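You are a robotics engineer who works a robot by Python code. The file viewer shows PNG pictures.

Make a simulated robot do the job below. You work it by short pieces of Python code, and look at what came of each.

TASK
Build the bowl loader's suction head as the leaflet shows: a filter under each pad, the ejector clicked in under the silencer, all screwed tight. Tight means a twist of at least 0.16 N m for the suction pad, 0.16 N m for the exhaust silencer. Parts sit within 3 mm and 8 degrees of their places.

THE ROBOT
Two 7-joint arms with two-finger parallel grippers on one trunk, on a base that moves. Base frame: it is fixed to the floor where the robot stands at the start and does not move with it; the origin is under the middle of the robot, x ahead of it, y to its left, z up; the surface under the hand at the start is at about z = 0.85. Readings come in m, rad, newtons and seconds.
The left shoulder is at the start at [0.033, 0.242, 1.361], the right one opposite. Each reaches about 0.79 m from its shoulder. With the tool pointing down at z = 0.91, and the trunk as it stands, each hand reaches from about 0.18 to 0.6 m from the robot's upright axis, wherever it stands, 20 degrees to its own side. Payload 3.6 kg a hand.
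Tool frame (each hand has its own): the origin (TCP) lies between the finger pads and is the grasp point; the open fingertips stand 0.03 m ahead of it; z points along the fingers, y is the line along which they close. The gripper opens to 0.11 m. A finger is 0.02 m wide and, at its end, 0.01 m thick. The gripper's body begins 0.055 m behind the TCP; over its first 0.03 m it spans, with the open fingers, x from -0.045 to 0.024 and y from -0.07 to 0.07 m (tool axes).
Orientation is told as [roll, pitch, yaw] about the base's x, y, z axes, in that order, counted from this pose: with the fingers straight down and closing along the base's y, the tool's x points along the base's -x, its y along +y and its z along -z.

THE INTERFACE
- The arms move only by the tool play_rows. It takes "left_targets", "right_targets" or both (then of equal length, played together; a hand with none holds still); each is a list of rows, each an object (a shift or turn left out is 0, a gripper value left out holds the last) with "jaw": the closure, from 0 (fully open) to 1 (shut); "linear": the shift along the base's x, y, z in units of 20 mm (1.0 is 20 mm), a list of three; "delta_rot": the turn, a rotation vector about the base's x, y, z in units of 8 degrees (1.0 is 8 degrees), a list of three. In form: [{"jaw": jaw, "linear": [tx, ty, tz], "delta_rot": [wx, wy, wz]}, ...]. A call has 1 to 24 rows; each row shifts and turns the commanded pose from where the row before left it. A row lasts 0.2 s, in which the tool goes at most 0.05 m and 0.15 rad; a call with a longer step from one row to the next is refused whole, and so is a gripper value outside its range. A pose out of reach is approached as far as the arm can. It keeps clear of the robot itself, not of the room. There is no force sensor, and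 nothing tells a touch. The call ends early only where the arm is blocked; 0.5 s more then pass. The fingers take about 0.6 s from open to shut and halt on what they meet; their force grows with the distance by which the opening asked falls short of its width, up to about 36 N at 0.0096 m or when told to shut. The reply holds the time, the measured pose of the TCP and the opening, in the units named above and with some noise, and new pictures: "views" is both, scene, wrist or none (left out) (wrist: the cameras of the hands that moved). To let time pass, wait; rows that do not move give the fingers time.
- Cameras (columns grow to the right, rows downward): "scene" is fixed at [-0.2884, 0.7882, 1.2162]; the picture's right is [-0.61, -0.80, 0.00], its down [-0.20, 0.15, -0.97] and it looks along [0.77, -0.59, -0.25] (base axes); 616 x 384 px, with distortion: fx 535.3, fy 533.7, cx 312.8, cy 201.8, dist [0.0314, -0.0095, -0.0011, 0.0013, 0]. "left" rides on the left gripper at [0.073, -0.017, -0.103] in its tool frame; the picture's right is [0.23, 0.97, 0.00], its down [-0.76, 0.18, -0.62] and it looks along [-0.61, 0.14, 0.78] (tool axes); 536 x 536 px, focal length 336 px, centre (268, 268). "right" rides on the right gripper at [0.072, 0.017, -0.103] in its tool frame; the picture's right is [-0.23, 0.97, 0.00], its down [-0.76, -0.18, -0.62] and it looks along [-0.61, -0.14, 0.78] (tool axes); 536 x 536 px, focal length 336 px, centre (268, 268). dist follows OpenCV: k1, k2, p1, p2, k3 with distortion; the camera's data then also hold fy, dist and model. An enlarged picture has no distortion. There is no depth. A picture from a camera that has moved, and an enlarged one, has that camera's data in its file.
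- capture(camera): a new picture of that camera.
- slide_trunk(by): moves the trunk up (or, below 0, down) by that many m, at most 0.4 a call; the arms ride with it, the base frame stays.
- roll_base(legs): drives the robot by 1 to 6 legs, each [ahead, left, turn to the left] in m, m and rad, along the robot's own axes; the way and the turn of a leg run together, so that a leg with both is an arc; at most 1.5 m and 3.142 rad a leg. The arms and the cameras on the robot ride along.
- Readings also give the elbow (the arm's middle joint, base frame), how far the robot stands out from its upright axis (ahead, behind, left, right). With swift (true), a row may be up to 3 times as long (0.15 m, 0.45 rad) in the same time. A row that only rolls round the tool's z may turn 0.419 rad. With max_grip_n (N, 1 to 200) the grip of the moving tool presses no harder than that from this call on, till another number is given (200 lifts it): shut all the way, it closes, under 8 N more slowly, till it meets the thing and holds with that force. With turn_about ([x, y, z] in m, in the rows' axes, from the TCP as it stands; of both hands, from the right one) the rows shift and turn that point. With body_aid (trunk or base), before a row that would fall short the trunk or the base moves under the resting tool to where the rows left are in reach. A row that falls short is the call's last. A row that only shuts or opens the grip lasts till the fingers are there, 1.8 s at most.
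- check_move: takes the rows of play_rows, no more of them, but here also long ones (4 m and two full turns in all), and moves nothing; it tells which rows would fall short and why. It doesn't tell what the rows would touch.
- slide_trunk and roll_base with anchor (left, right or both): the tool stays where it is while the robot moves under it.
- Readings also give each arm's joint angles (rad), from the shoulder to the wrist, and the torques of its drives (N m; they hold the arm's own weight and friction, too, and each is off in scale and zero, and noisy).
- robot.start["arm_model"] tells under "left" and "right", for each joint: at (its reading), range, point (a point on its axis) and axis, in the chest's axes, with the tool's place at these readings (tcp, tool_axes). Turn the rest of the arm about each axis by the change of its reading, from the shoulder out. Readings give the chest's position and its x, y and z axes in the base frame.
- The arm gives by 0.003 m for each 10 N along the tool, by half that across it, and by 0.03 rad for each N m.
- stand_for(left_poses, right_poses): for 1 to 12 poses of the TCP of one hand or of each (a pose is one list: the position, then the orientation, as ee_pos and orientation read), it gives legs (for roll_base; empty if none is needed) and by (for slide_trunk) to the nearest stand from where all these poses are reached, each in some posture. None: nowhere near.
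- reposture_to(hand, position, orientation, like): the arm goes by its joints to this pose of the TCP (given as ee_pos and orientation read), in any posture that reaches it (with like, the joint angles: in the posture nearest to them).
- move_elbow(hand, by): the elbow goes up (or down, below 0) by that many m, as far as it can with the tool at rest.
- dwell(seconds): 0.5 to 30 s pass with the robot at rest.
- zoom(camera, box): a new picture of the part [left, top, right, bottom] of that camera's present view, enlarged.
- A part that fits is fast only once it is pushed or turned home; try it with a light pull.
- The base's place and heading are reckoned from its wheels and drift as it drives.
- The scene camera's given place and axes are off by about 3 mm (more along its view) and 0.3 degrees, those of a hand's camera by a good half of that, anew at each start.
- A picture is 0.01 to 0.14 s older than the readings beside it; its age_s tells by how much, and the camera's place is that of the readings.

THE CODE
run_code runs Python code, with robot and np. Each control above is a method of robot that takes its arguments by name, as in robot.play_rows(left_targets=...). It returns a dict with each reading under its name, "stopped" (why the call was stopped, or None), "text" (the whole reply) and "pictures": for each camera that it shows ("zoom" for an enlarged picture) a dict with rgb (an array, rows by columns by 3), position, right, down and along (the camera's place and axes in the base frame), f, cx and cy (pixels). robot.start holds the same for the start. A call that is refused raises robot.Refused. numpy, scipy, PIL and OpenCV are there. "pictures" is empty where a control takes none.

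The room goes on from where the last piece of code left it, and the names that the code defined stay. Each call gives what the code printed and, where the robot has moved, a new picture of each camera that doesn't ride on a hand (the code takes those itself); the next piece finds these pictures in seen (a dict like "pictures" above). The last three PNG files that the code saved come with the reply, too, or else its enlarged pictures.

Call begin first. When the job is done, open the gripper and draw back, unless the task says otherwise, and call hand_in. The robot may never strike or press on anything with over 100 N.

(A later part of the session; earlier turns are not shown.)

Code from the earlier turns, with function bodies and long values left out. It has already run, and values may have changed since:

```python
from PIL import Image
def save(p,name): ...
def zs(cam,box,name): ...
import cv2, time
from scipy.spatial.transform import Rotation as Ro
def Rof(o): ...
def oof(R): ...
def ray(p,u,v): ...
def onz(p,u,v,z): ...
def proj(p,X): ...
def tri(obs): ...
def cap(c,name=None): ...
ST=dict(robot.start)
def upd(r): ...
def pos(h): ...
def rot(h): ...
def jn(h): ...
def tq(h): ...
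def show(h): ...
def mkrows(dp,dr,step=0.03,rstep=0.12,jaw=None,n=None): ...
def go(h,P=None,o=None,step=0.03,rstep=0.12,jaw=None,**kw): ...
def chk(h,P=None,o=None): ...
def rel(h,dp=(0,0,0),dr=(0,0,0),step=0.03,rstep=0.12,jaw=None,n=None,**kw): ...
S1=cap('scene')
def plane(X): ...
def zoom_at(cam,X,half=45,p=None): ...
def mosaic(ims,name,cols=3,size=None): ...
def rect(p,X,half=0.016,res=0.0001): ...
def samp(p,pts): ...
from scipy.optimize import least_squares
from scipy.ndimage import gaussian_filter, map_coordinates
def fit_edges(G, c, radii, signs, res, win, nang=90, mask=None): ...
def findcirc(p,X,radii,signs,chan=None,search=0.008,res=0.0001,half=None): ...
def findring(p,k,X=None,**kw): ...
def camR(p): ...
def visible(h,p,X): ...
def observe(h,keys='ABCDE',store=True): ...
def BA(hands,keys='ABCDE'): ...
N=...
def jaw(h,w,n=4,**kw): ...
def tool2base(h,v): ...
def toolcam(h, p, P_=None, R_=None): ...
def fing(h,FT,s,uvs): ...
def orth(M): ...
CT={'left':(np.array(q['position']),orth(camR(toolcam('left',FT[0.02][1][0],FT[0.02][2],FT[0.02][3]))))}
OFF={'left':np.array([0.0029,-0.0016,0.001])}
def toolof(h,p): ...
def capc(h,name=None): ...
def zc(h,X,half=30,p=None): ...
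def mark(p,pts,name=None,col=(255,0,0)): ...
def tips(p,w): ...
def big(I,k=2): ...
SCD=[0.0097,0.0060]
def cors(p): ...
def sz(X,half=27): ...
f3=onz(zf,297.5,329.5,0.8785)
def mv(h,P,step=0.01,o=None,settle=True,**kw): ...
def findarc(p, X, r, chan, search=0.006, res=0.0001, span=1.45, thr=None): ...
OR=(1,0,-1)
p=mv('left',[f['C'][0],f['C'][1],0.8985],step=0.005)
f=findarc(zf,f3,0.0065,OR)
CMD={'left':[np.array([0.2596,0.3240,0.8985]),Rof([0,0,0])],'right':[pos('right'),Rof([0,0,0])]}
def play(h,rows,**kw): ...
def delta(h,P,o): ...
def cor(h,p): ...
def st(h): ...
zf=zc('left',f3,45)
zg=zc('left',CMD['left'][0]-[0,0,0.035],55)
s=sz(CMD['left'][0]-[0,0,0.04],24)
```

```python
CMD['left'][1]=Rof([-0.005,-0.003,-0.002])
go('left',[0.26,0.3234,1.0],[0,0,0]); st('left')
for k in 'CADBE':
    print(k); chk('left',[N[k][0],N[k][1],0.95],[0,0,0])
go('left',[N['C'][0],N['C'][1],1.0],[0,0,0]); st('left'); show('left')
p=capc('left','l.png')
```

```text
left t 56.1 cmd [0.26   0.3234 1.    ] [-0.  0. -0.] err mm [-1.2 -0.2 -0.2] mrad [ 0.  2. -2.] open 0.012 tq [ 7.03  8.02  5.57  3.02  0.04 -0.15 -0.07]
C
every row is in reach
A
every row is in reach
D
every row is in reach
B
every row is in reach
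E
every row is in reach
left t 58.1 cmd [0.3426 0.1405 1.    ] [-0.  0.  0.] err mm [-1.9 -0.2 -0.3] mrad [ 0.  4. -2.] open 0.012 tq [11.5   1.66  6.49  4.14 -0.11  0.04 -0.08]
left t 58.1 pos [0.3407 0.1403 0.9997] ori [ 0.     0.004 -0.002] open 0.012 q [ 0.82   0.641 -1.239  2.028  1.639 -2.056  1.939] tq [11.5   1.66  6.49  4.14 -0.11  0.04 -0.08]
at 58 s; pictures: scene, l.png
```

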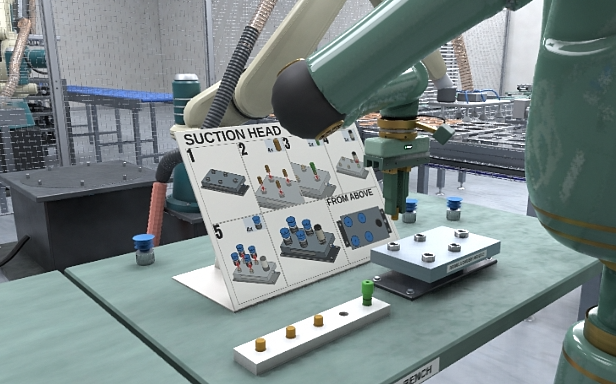

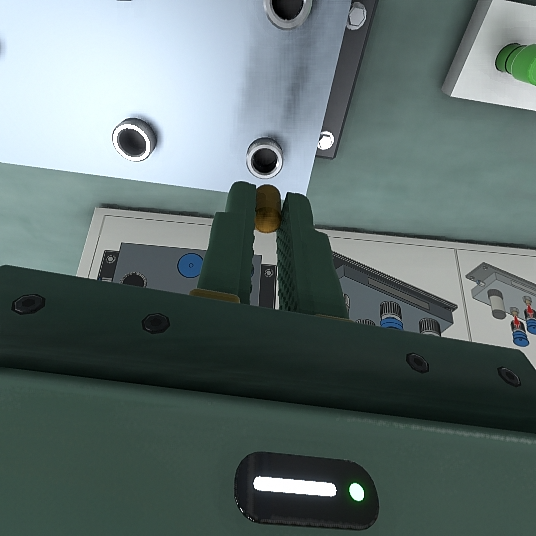

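```python
for k in N: N[k][2]=0.917
p=capc('left')
zz={k:zc('left',N[k],35,p) for k in 'CD'}
ff={k:findring(zz[k],k) for k in 'CD'}
for k,f in ff.items(): print(k,f['C'],f['r'],f['q'])
print(np.linalg.norm(ff['C']['C']-ff['D']['C']))
mosaic([f['vis'] for f in ff.values()],'z1.png')
go('left',[ff['C']['C'][0],ff['C']['C'][1],0.975],step=0.01); st('left')
p=capc('left')
zz={k:zc('left',ff[k]['C'],40,p) for k in 'CD'}
ff={k:findring(zz[k],k) for k in 'CD'}
for k,f in ff.items(): print(k,f['C'],f['r'],f['q'])
s=sz(N['C']+[0,0,0.015],20)
Image.fromarray(big(mark(s,tips(p,0.013)+[onz(zz['C'],*ff['C']['uv'],z) for z in (0.913,0.917,0.921)]))).save('z2.png')
save(zc('left',N['C']+[0,0,0.01],50,p),'z3.png')
```

```text
C [0.3427 0.1389 0.917 ] [0.008  0.0098] 0.9
D [0.349  0.0655 0.917 ] [0.008  0.0098] 1.0
0.07367917846520353
left t 59.1 cmd [0.3427 0.1389 0.975 ] [-0.  0.  0.] err mm [-0.9  0.6 -1.2] mrad [ 0.  4. -2.] open 0.012 tq [11.44  1.26  6.07  4.46 -0.1   0.02 -0.03]
C [0.341  0.1385 0.917 ] [0.0081 0.0097] 0.17777777777777778
D [0.3492 0.0652 0.917 ] [0.008  0.0099] 1.0
at 59 s; pictures: scene, z1.png, z2.png, z3.png
```

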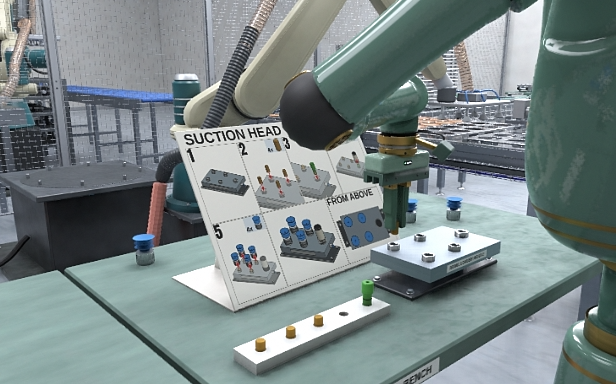

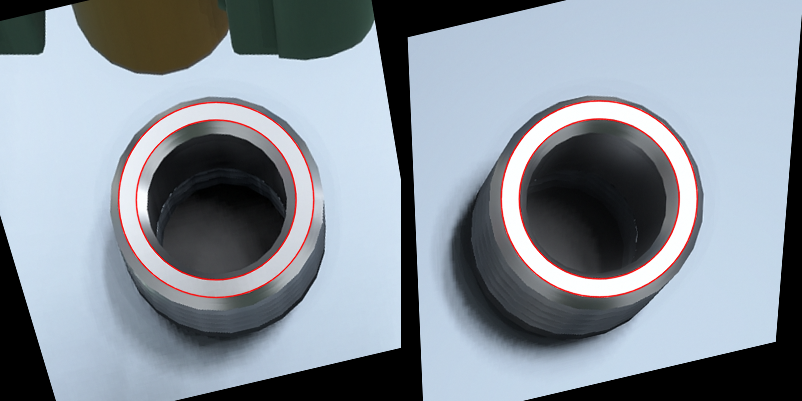

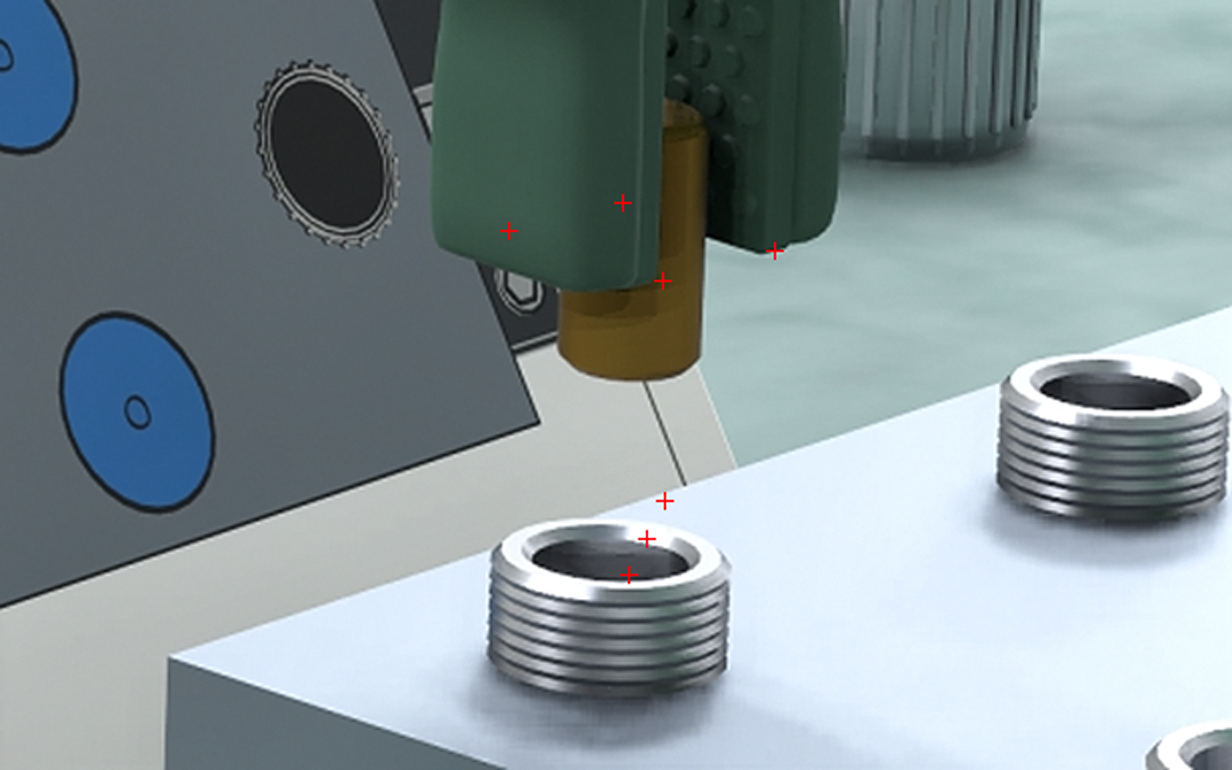

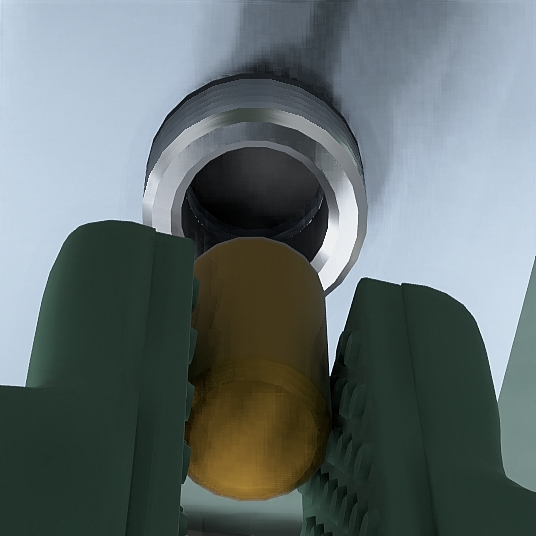

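```python
def vrect(p,X,hw,z0,z1,res=0.0001):
    d=np.array(X[:2])-p['position'][:2]; d/=np.linalg.norm(d); r=np.array([d[1],-d[0],0])
    ss=np.arange(-round(hw/res),round(hw/res)+1)*res; zs_=np.arange(z1,z0,-res)
    pts=np.array([X[0],X[1],0])+ss[None,:,None]*r+zs_[:,None,None]*np.array([0,0,1.])
    return samp(p,pts),ss,zs_,r
def vshow(p,X,hw,z0,z1,res=0.0001,radii=()):
    I,ss,zs_,r=vrect(p,X,hw,z0,z1,res); I=np.ascontiguousarray(np.clip(I,0,255).astype(np.uint8)); c=len(ss)//2
    I[::4,c]=(255,0,0)
    for a in radii:
        for s_ in(-1,1): I[::6,c+s_*int(round(a/res))]=(255,0,255)
    for z in np.arange(np.ceil(z0*200)/200,z1,0.005):
        y=int(round((z1-z)/res)); cv2.line(I,(0,y),(14,y),(255,0,0),1); cv2.putText(I,'%d'%round(z*1000),(16,y+4),0,0.4,(255,0,0),1)
    return I
def vedges(p,X,z0,z1,rad,chan,sign=1,win=0.003,res=0.00005):
    I,ss,zs_,r=vrect(p,X,rad+win+0.001,z0,z1,res)
    g=np.gradient(gaussian_filter((I@np.array(chan,float)).mean(0),2))*sign
    a=np.abs(ss+rad)<win; b=np.abs(ss-rad)<win
    L=ss[a][g[a].argmax()]; R=ss[b][g[b].argmin()]
    return (L+R)/2,(R-L)/2,r
for k in N: N[k][2]=0.915
N['C'][:2]=[0.3443,0.1390]
rel('left',[0.0018,0.0001,-0.016],step=0.005); st('left')
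s=sz(N['C']+[0,0,0.008],18); h=zc('left',N['C']+[0,0,0.005],50)
print('filter',vedges(s,N['C'],0.919,0.922,0.0065,OR)); print('port',vedges(s,N['C'],0.906,0.911,0.011,(1,1,1),-1))
mosaic([vshow(s,N['C'],0.018,0.9,0.945,0.00007,(0.0065,0.011)),h],'z1.png')
```

```text
left t 60.2 cmd [0.3445 0.139  0.959 ] [-0.  0.  0.] err mm [-0.5  0.5 -1. ] mrad [ 2.  4. -2.] open 0.012 tq [11.48  1.14  5.74  4.38 -0.09  0.02 -0.02]
filter (np.float64(-0.0010250000000000003), np.float64(0.006325000000000001), array([-0.7161, -0.6979,  0.    ]))
port (np.float64(-0.0004999999999999996), np.float64(0.0109), array([-0.7161, -0.6979,  0.    ]))
at 60 s; pictures: scene, z1.png
```

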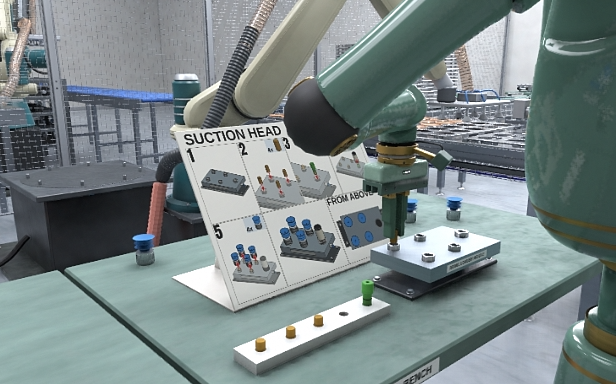

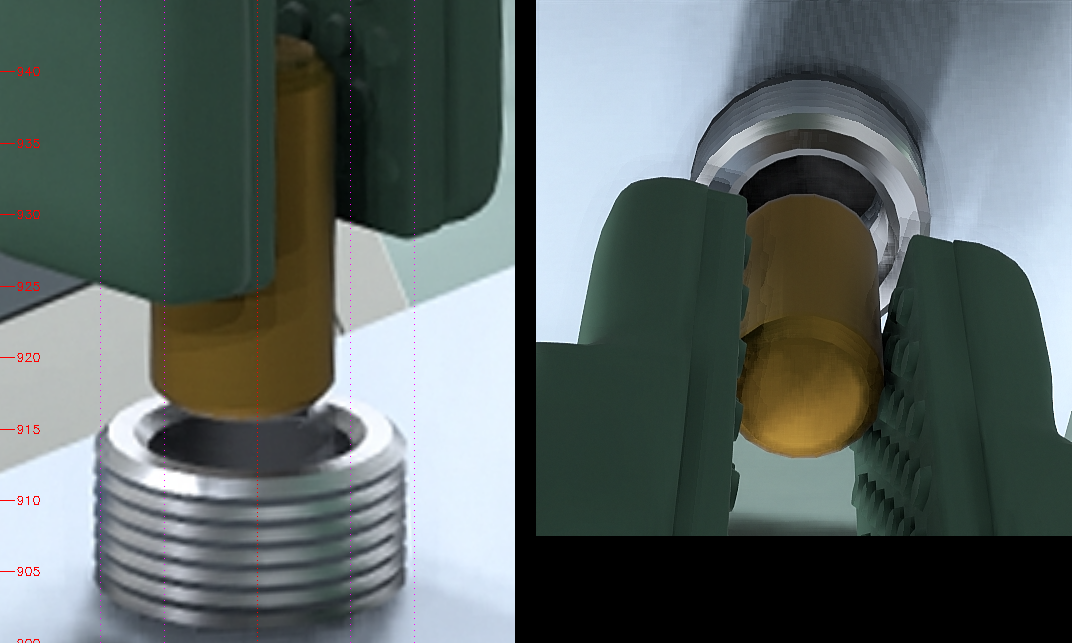

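```python
rel('left',[-0.0006,0,0]); 
rel('left',[0,0,-0.0105],step=0.002); st('left')
s=sz(N['C']+[0,0,0.008],18); h=zc('left',N['C']+[0,0,0.005],50)
mosaic([vshow(s,N['C'],0.018,0.9,0.938,0.00007,(0.0065,0.011)),h],'z1.png')
```

```text
left t 62.2 cmd [0.3439 0.139  0.9485] [-0.  0.  0.] err mm [-2.   0.2 -2.1] mrad [ 2.  4. -2.] open 0.012 tq [11.1   1.06  6.06  4.08 -0.11  0.04 -0.05]
at 62 s; pictures: scene, z1.png
```

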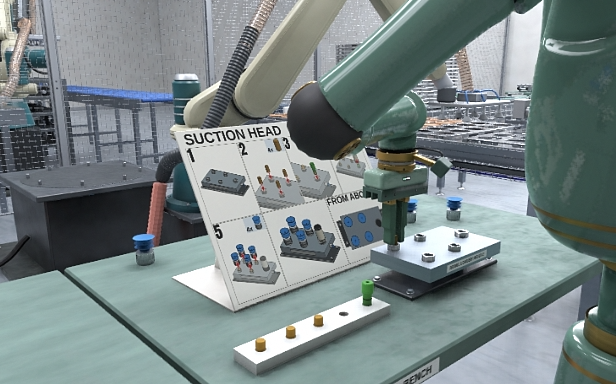

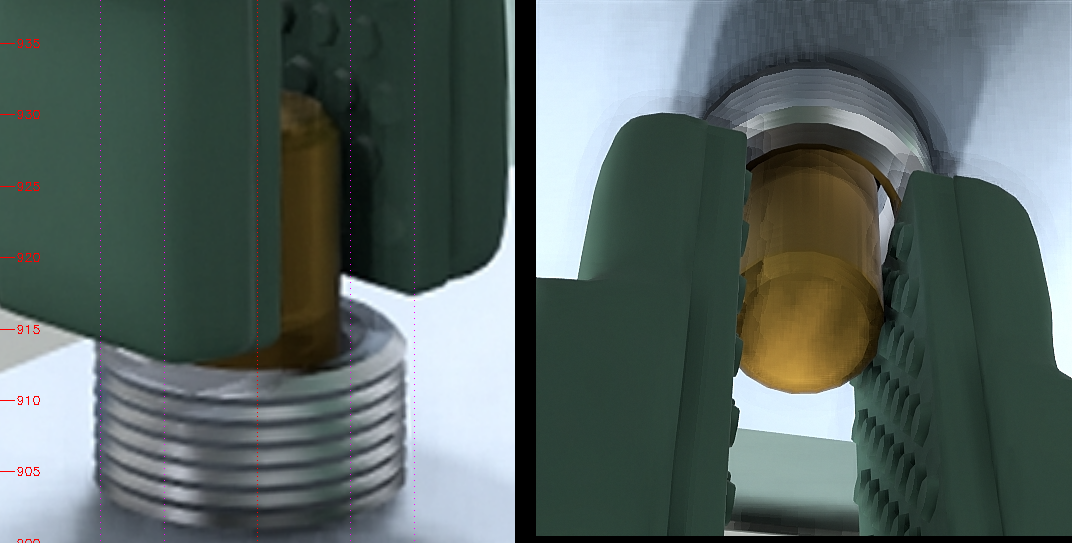

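```python
rel('left',[0,0,-0.0015],step=0.002)
jaw('left',0.030); rel('left',[0,0,0.03],step=0.01); st('left')
s=sz(N['C']+[0,0,0.008],18); h=zc('left',N['C']+[0,0,0.005],50)
mosaic([vshow(s,N['C'],0.018,0.9,0.938,0.00007,(0.0065,0.011)),h],'z1.png')
```

```text
left t 64.8 cmd [0.3439 0.139  0.977 ] [-0.  0.  0.] err mm [-0.6 -0.7 -2.4] mrad [ 0.  4. -2.] open 0.0301 tq [11.93  1.04  5.84  3.87  0.07 -0.03 -0.07]
at 65 s; pictures: scene, z1.png
```

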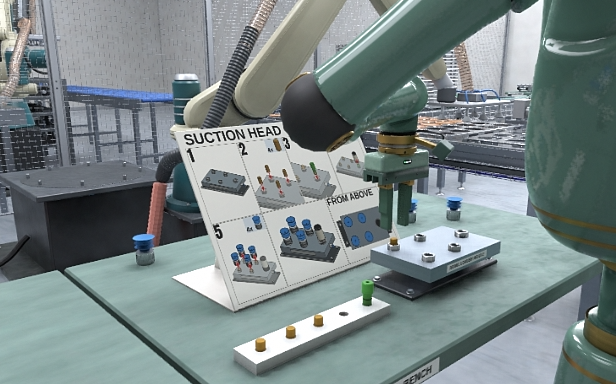

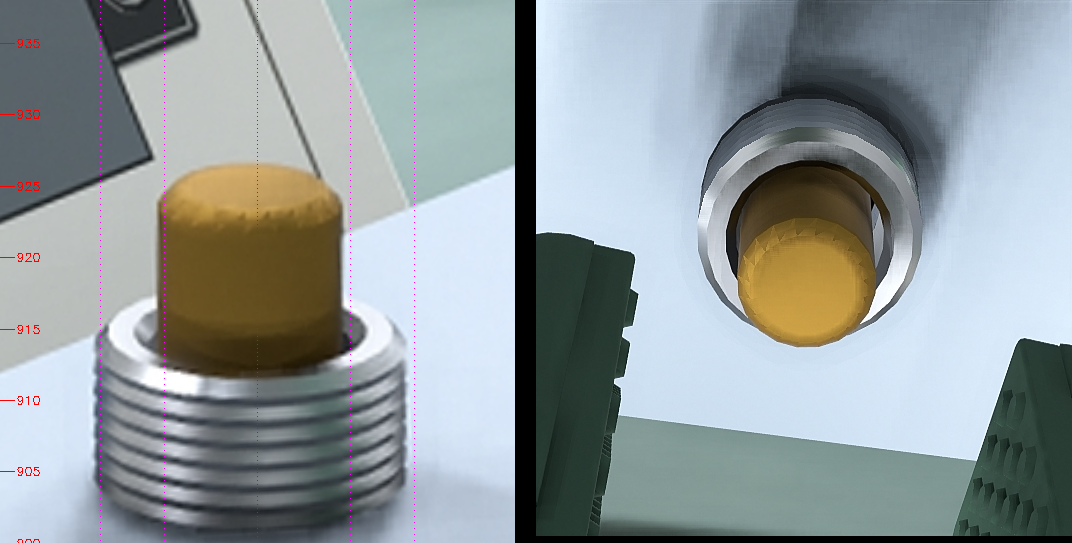

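```python
def pick_filter(X):
    go('left',[CMD['left'][0][0],CMD['left'][0][1],1.0])
    go('left',[X[0],X[1],0.99],[0,0,0],jaw=1-0.032/0.11)
    go('left',[X[0],X[1],0.92],step=0.015)
    z=zc('left',X,45); f=findarc(z,X,0.0064,OR); print('filter',f['C'],f['r'],f['q'])
    assert f['q']>0.8 and abs(f['r']-0.0064)<0.0003
    go('left',[f['C'][0],f['C'][1],0.8990],step=0.006)
    z=zc('left',X,45); f=findarc(z,f['C'],0.0064,OR); print('filter',f['C'],f['r'],f['q'],'off',f['C']-CMD['left'][0])
    assert f['q']>0.8
    if np.linalg.norm((f['C']-CMD['left'][0])[:2])>0.0004: go('left',[f['C'][0],f['C'][1],0.8990])
    s=sz(f['C'],20)
    play('left',[{'jaw':1.0}],max_grip_n=15); assert 0.0105<ST['left_opening']<0.0135
    rel('left',[0,0,0.024],step=0.006); go('left',[f['C'][0],f['C'][1],1.0]); st('left')
    return s
def above(k,h='left',z=1.0):
    go(h,[N[k][0],N[k][1],z])
    zz=zc(h,N[k],35); f=findring(zz,k); print('ring',k,f['C'],f['r'],f['q'])
    return f
def check_filter(k):
    s=sz(N[k]+[0,0,0.008],18); h=zc('left',N[k]+[0,0,0.005],50)
    a=vedges(s,N[k],0.919,0.922,0.0065,OR); b=vedges(s,N[k],0.906,0.911,0.011,(1,1,1),-1); print('filter',a,'port',b,'need',b[0]-a[0])
    mosaic([vshow(s,N[k],0.018,0.9,0.938,0.00007,(0.0065,0.011)),h],'z1.png')
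    return b[0]-a[0]
s=pick_filter(np.array([0.2554,0.3728,0.8785])); save(s,'z2.png')
N['D'][:2]=[0.3502,0.0652]
f=above('D'); save({'rgb':f['vis']},'z3.png')
if f['q']>0.6:
    N['D']=f['C']; go('left',[N['D'][0],N['D'][1],0.96],step=0.008); st('left'); check_filter('D')
```

```text
filter [0.2573 0.3725 0.8785] 0.006496131241417982 0.9833333333333333
filter [0.2563 0.3734 0.8785] 0.006435427766010042 1.0 off [-0.001   0.0009 -0.0205]
left t 74.7 cmd [0.2563 0.3734 1.    ] [-0.  0. -0.] err mm [-0.2 -0.1 -4.3] mrad [ 3.  6. -2.] open 0.0118 tq [ 6.56  8.74  5.79  2.25  0.04 -0.13 -0.05]
ring D [0.3488 0.0648 0.915 ] [0.0081 0.0099] 0.85
left t 79.1 cmd [0.3488 0.0648 0.96  ] [-0.  0. -0.] err mm [-0.3 -0.4 -3. ] mrad [-2.  1. -2.] open 0.0118 tq [11.86 -0.63  5.77  4.51 -0.09  0.04 -0.06]
filter (np.float64(-0.000925), np.float64(0.006325000000000001), array([-0.7504, -0.661 ,  0.    ])) port (np.float64(-0.0017749999999999997), np.float64(0.010825000000000001), array([-0.7504, -0.661 ,  0.    ])) need -0.0008499999999999996
at 79 s; pictures: scene, z2.png, z3.png, z1.png
```

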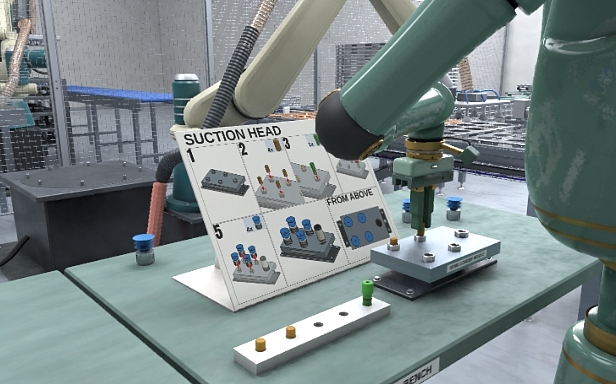

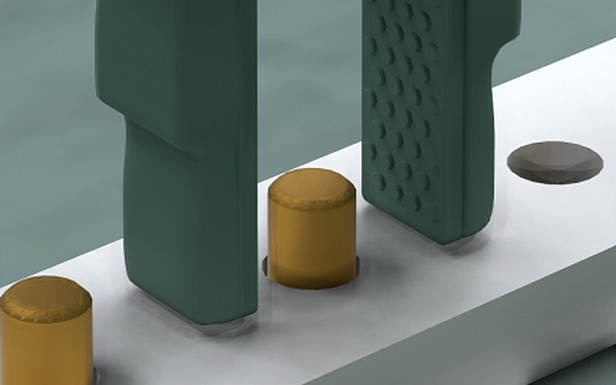

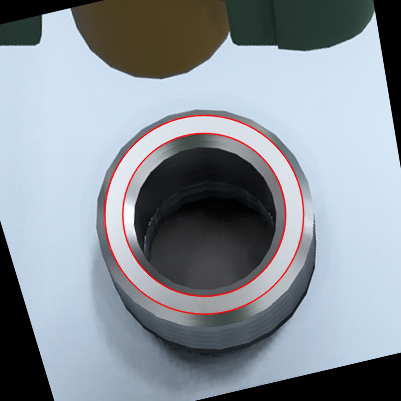

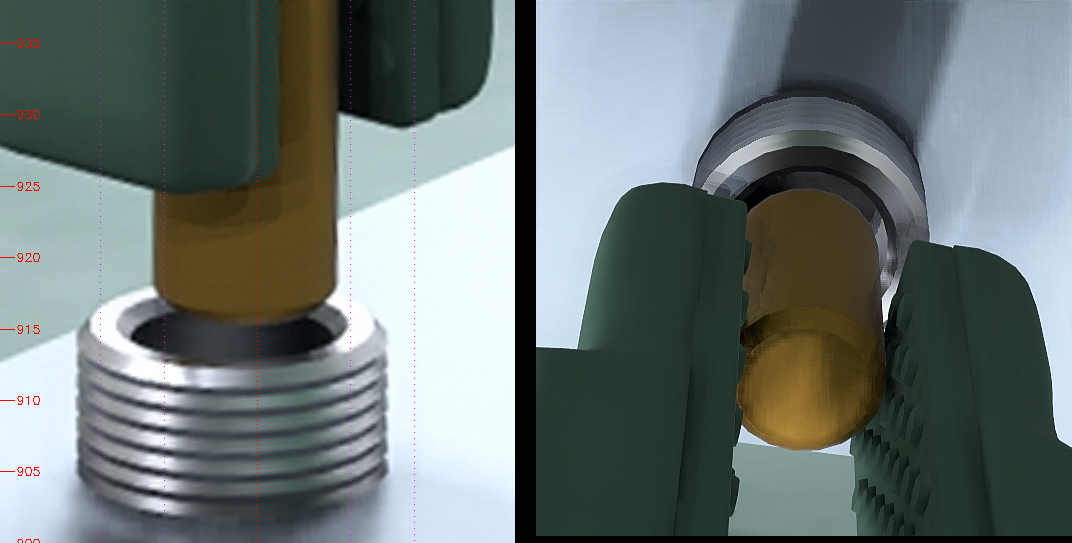

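```python
def insert_filter(k,dz=0.0115):
    rel('left',[0,0,-dz],step=0.002); st('left')
    s=sz(N[k]+[0,0,0.008],18); h=zc('left',N[k]+[0,0,0.005],50)
    mosaic([vshow(s,N[k],0.018,0.9,0.938,0.00007,(0.0065,0.011)),h],'z2.png')
rel('left',[0.001,0.0002,0]); e=check_filter('D')
if abs(e)<0.0005: insert_filter('D')
```

```text
filter (np.float64(-0.0023500000000000005), np.float64(0.006350000000000001), array([-0.7504, -0.661 ,  0.    ])) port (np.float64(-0.0017749999999999997), np.float64(0.010825000000000001), array([-0.7504, -0.661 ,  0.    ])) need 0.0005750000000000009
at 80 s; pictures: scene, z1.png
```

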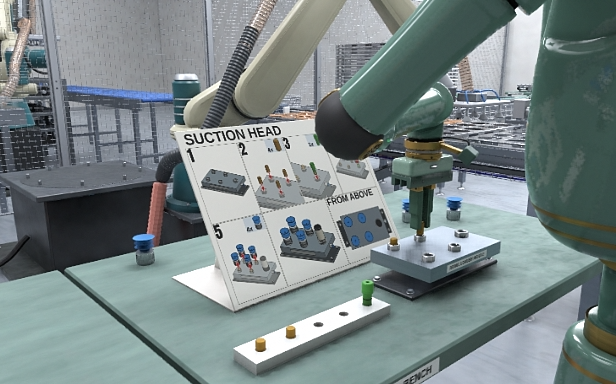

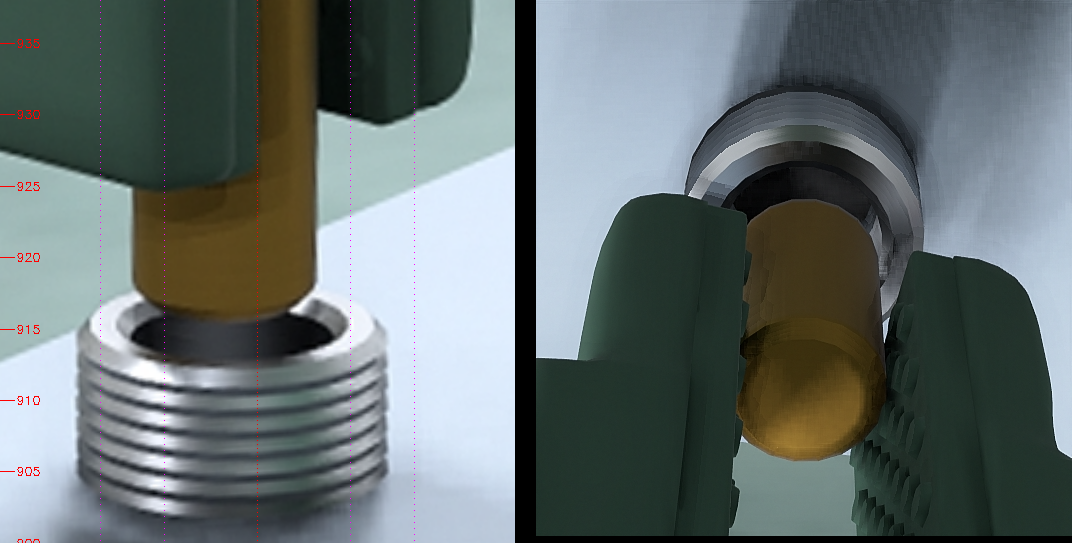

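```python
rel('left',[0.0,-0.0006,0]); e=check_filter('D')
if abs(e)<0.0006: insert_filter('D')
```

```text
filter (np.float64(-0.0015250000000000003), np.float64(0.006325000000000001), array([-0.7504, -0.661 ,  0.    ])) port (np.float64(-0.0017749999999999997), np.float64(0.010825000000000001), array([-0.7504, -0.661 ,  0.    ])) need -0.00024999999999999935
left t 81.8 cmd [0.3498 0.0644 0.9485] [-0.  0. -0.] err mm [-0.1 -0.1 -2. ] mrad [-4.  1. -2.] open 0.0118 tq [11.87 -1.4   5.54  4.38 -0.08  0.06 -0.06]
at 82 s; pictures: scene, z1.png, z2.png
```

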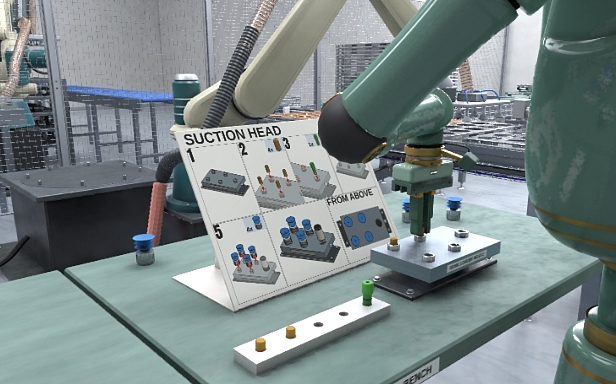

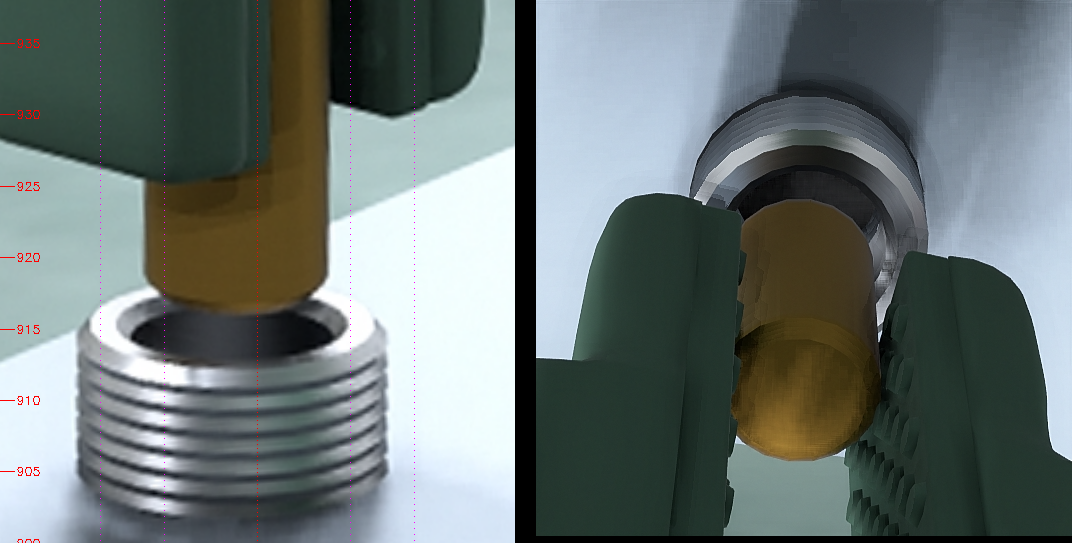

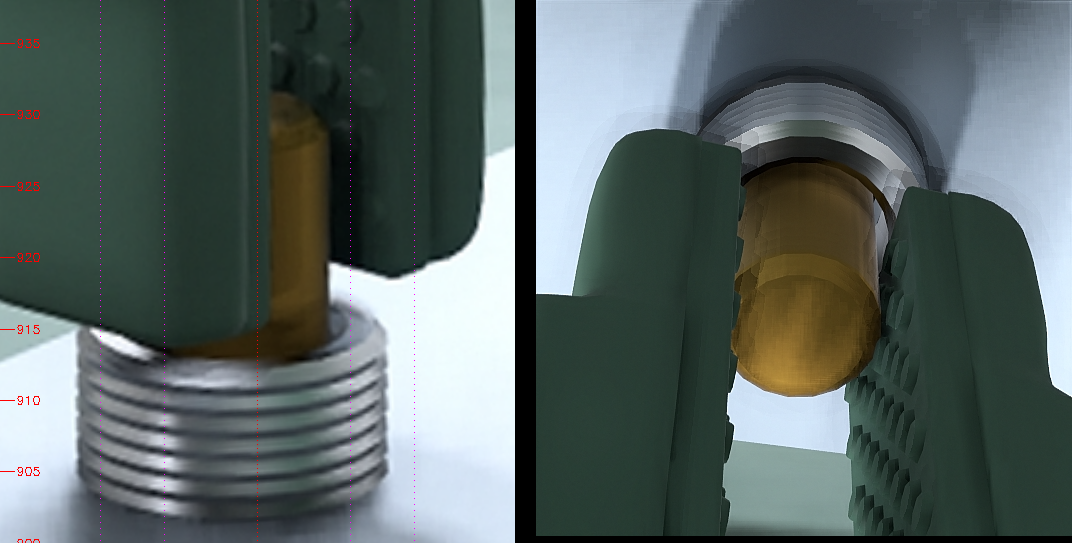

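```python
def release_filter(k):
    rel('left',[0,0,-0.0015],step=0.002)
    jaw('left',0.030); rel('left',[0,0,0.03],step=0.01)
    s=sz(N[k]+[0,0,0.008],18)
    return vshow(s,N[k],0.018,0.9,0.938,0.00007,(0.0065,0.011))
v=release_filter('D')
s=pick_filter(np.array([0.2522,0.4232,0.8785])); mosaic([v,s],'z2.png')
N['B'][:2]=[0.2758,0.0585]
f=above('B'); save({'rgb':f['vis']},'z3.png')
if f['q']>0.5: N['B']=f['C']
go('left',[N['B'][0]+0.0005,N['B'][1],0.9605],step=0.008); st('left'); check_filter('B')
```

```text
filter [0.2507 0.4245 0.8785] 0.006442742358557375 1.0
filter [0.2526 0.4241 0.8785] 0.006489241749717572 1.0 off [ 0.0019 -0.0004 -0.0205]
left t 95.4 cmd [0.2526 0.4241 1.    ] [-0.  0. -0.] err mm [-2.3  0.  -1.7] mrad [-2.  1. -2.] open 0.012 tq [ 5.58  9.88  5.56  1.58  0.05 -0.17 -0.07]
ring B [0.2747 0.0582 0.915 ] [0.0082 0.01  ] 0.8722222222222222
left t 99.9 cmd [0.2752 0.0582 0.9605] [-0.  0. -0.] err mm [-0.2  0.3 -4.6] mrad [-1.  3. -1.] open 0.012 tq [ 9.72 -0.67  4.79  5.37 -0.07  0.01 -0.07]
filter (np.float64(-0.0016250000000000001), np.float64(0.0063750000000000005), array([-0.7918, -0.6108,  0.    ])) port (np.float64(-0.0021750000000000007), np.float64(0.010825000000000001), array([-0.7918, -0.6108,  0.    ])) need -0.0005500000000000006
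at 100 s; pictures: scene, z2.png, z3.png, z1.png
```

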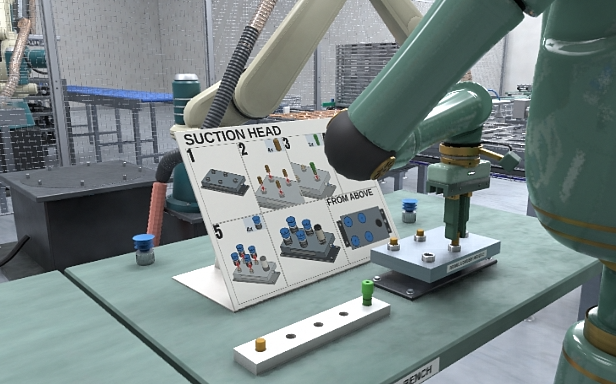

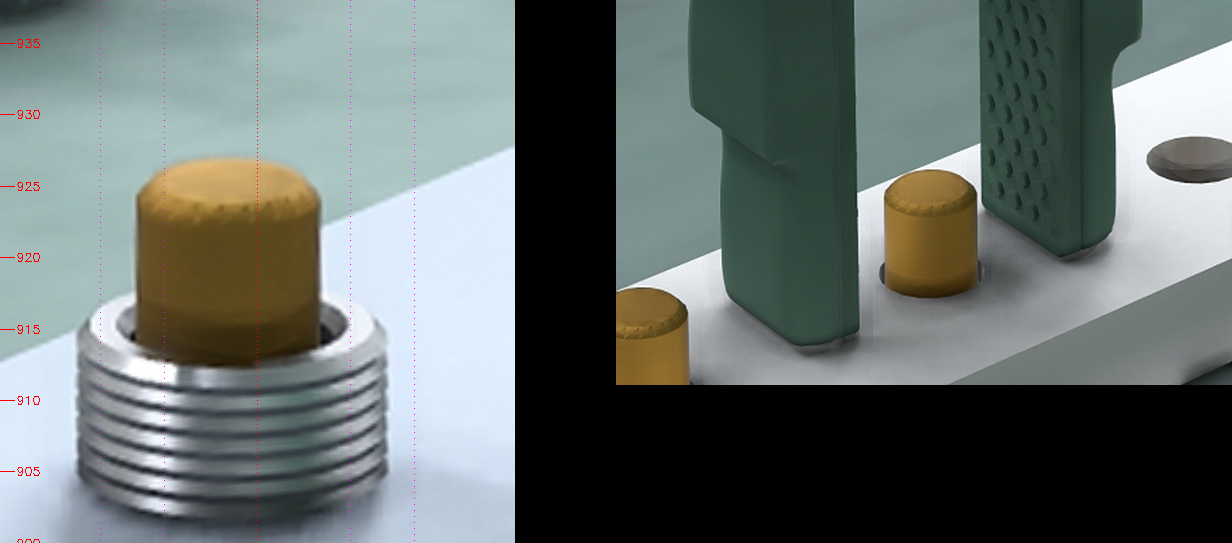

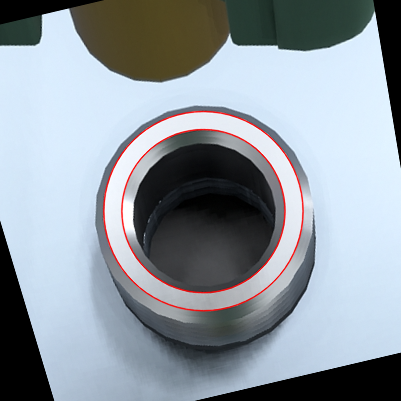

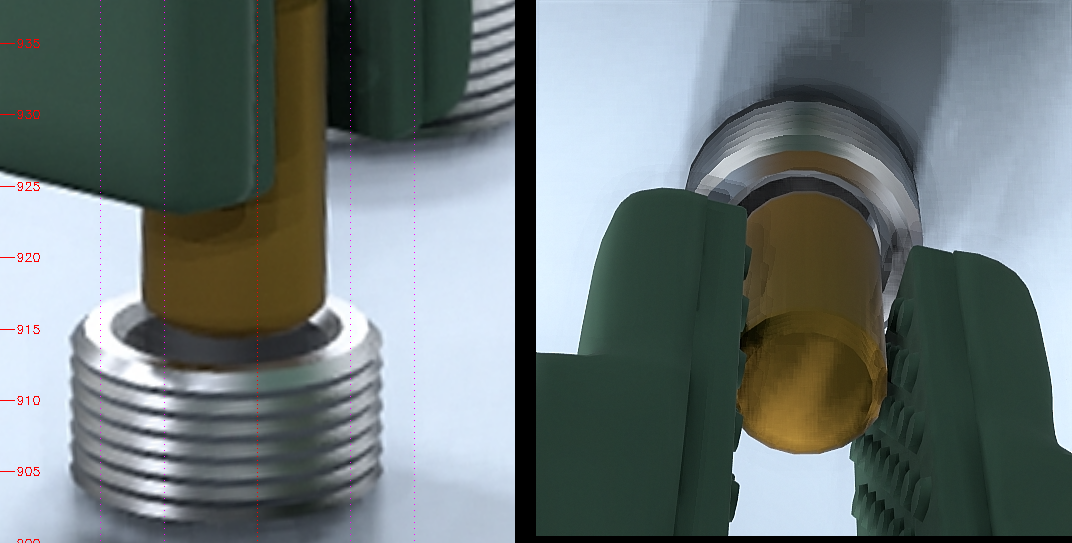

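```python
rel('left',[0.0010,-0.0006,0]); e=check_filter('B')
if abs(e)<0.0006: insert_filter('B',0.0100)
```

```text
filter (np.float64(-0.0020250000000000003), np.float64(0.0063750000000000005), array([-0.7918, -0.6108,  0.    ])) port (np.float64(-0.0021750000000000007), np.float64(0.010825000000000001), array([-0.7918, -0.6108,  0.    ])) need -0.0001500000000000004
left t 101.7 cmd [0.2762 0.0576 0.9505] [-0.  0. -0.] err mm [-0.7 -0.2 -1.9] mrad [ 2.  1. -1.] open 0.012 tq [ 9.42 -2.57  4.71  5.45  0.    0.34 -0.03]
at 102 s; pictures: scene, z1.png, z2.png
```

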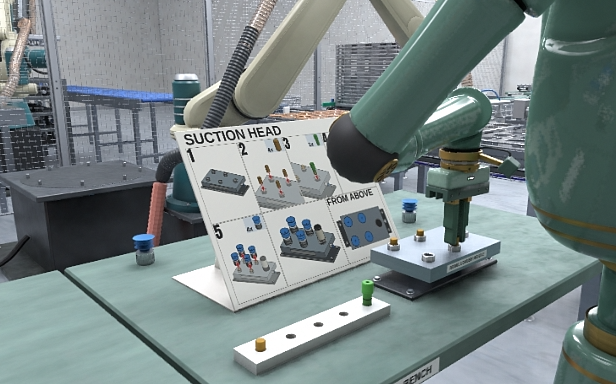

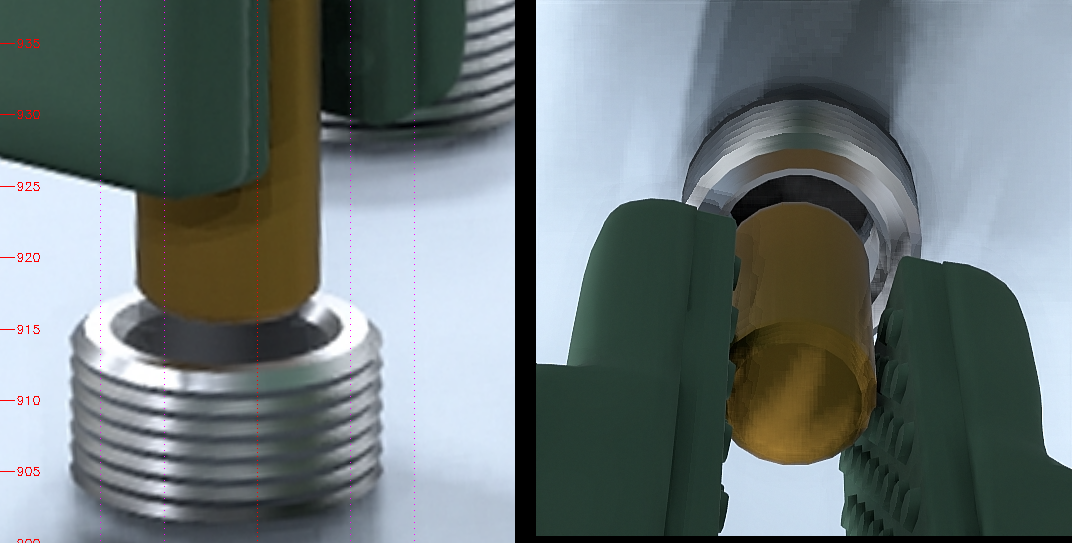

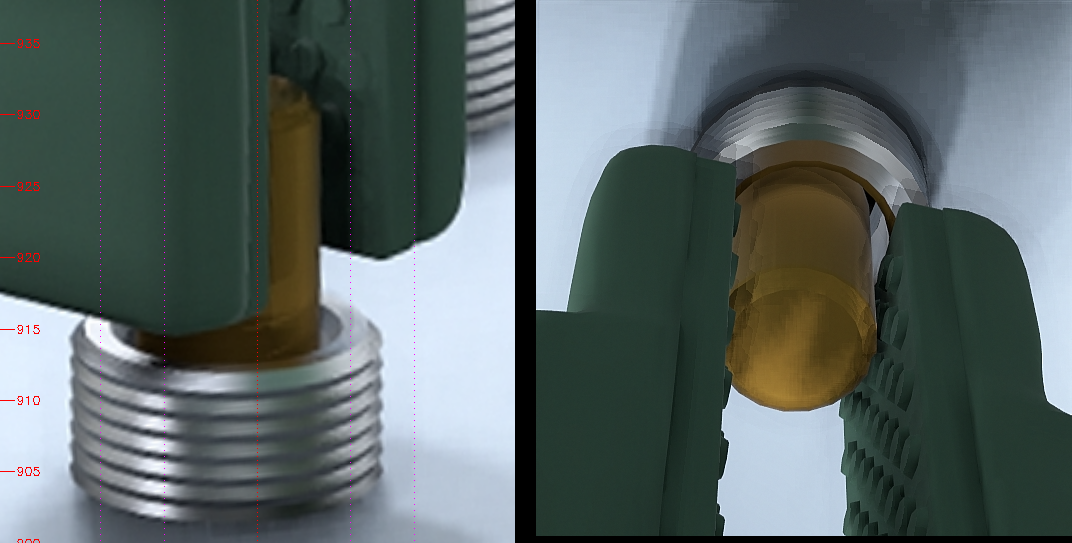

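```python
rel('left',[0,0,-0.001])
v=release_filter('B')
s=pick_filter(np.array([0.2480,0.4738,0.8785])); mosaic([v,s],'z2.png')
N['A'][:2]=[0.2690,0.1325]
f=above('A'); save({'rgb':f['vis']},'z3.png')
if f['q']>0.5: N['A']=f['C']
go('left',[N['A'][0]+0.001,N['A'][1],0.9615],step=0.008); st('left'); check_filter('A')
```

```text
filter [0.2486 0.4737 0.8785] 0.006494672397233101 1.0
filter [0.2491 0.4737 0.8785] 0.0064859710000734665 1.0 off [ 0.0005 -0.     -0.0205]
left t 115.9 cmd [0.2491 0.4737 1.    ] [-0.  0. -0.] err mm [-0.1  0.1 -1.3] mrad [ 2.  1. -1.] open 0.0119 tq [ 5.6  11.1   5.94  0.63  0.07 -0.12 -0.05]
ring A [0.2678 0.133  0.915 ] [0.0081 0.0099] 0.8833333333333333
left t 120.3 cmd [0.2688 0.133  0.9615] [-0.  0. -0.] err mm [-0.  -0.1 -2.2] mrad [ 1.  3. -1.] open 0.0119 tq [ 8.6   2.03  4.89  5.25 -0.09  0.03 -0.07]
filter (np.float64(-0.00135), np.float64(0.0063), array([-0.7623, -0.6472,  0.    ])) port (np.float64(-0.0023), np.float64(0.01085), array([-0.7623, -0.6472,  0.    ])) need -0.0009499999999999999
at 120 s; pictures: scene, z2.png, z3.png, z1.png
```

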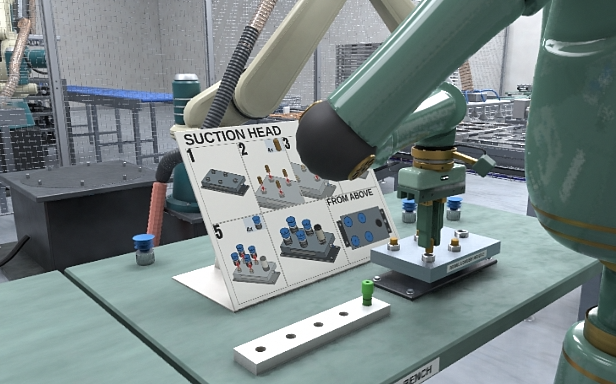

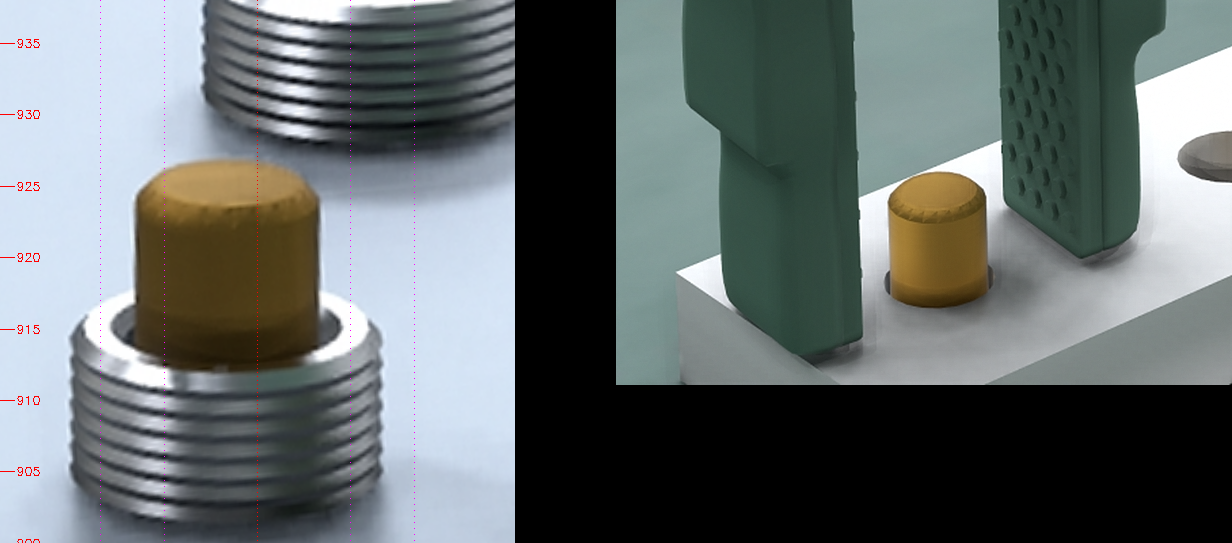

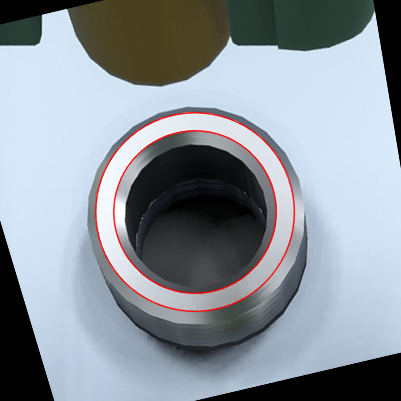

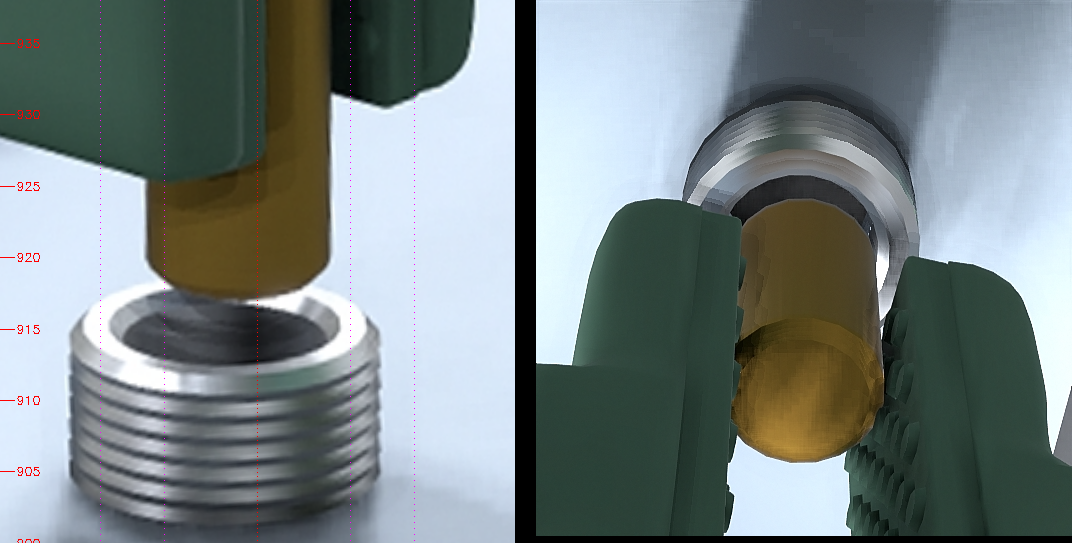

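```python
rel('left',[0.0014,-0.0003,0]); e=check_filter('A')
if abs(e)<0.0006: insert_filter('A',0.012)
```

```text
filter (np.float64(-0.0018999999999999998), np.float64(0.0062), array([-0.7623, -0.6472,  0.    ])) port (np.float64(-0.002275), np.float64(0.010825000000000001), array([-0.7623, -0.6472,  0.    ])) need -0.00037500000000000033
left t 122.6 cmd [0.2702 0.1327 0.9495] [-0.  0. -0.] err mm [ 0.7 -0.9 -1.8] mrad [ 2.  3. -1.] open 0.0119 tq [ 8.65  1.49  4.8   5.18  0.03  0.21 -0.08]
at 123 s; pictures: scene, z1.png, z2.png
```

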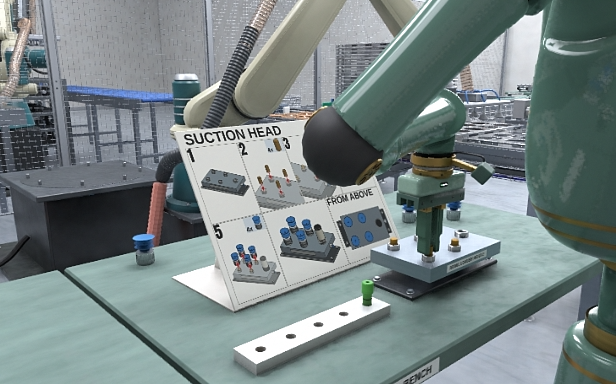

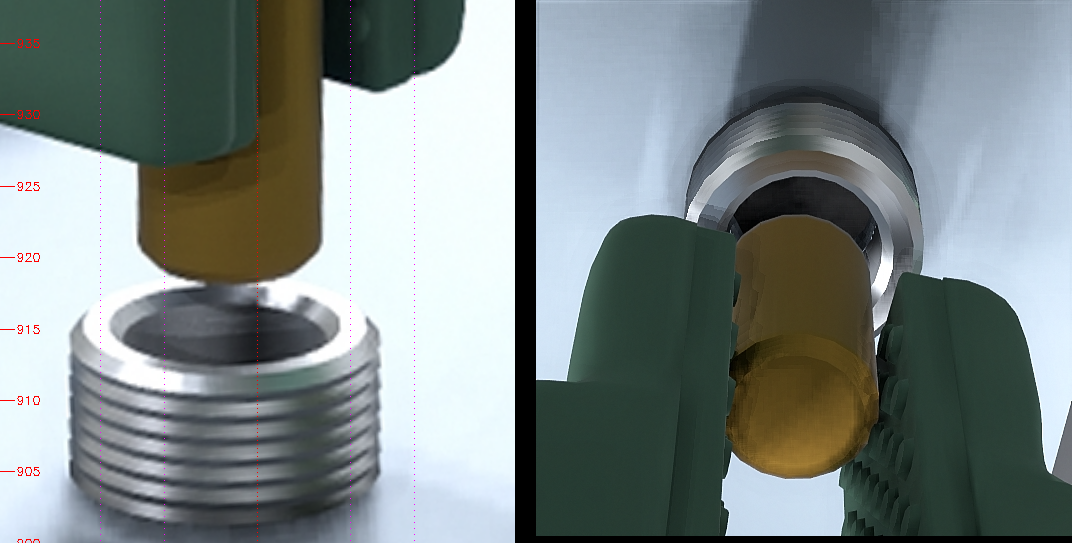

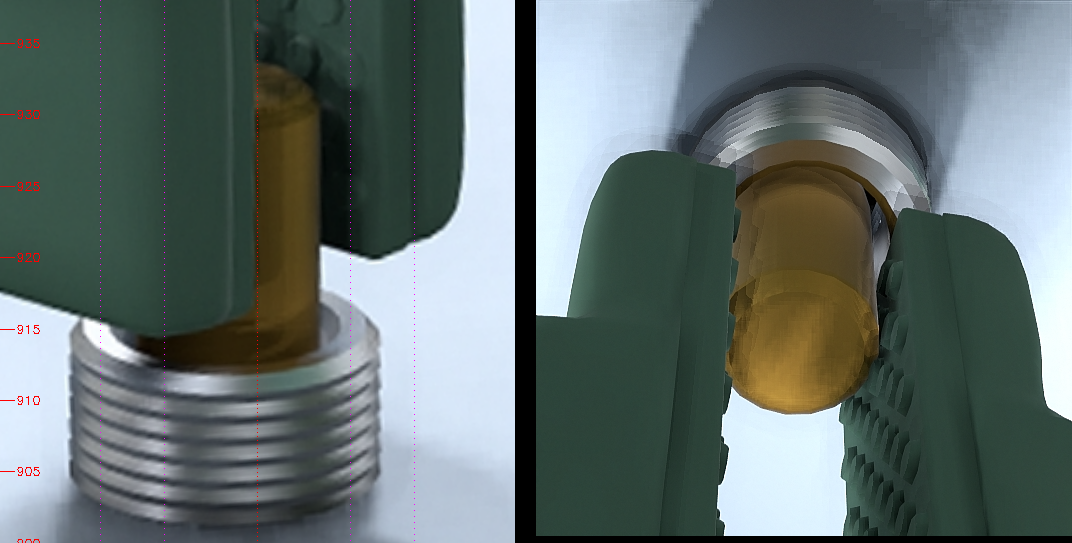

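```python
rel('left',[0,0,-0.001])
v=release_filter('A')
EJ=np.array([0.2638,0.2732,0.905])
go('left',[CMD['left'][0][0],CMD['left'][0][1],1.0]); go('left',[EJ[0],EJ[1],1.0],jaw=1-0.04/0.11); go('left',[EJ[0],EJ[1],0.95],step=0.015); st('left')
GR=(-0.5,1,-0.5)
z=zc('left',EJ,45); f=findarc(z,EJ,0.0085,GR); print(f['C'],f['r'],f['q'])
s=sz(EJ-[0,0,0.01],24)
mosaic([v,z,f['vis']],'z1.png'); Image.fromarray(vshow(s,f['C'],0.03,0.86,0.93,0.0001,(0.0085,))).save('z2.png')
```

```text
left t 129.1 cmd [0.2638 0.2732 0.95  ] [-0.  0. -0.] err mm [-0.2  0.7 -1.4] mrad [ 1.  6. -1.] open 0.0403 tq [ 6.66  6.13  4.86  4.19 -0.1  -0.02  0.01]
[0.2625 0.2729 0.905 ] 0.008678747007608784 1.0
at 129 s; pictures: scene, z1.png, z2.png
```

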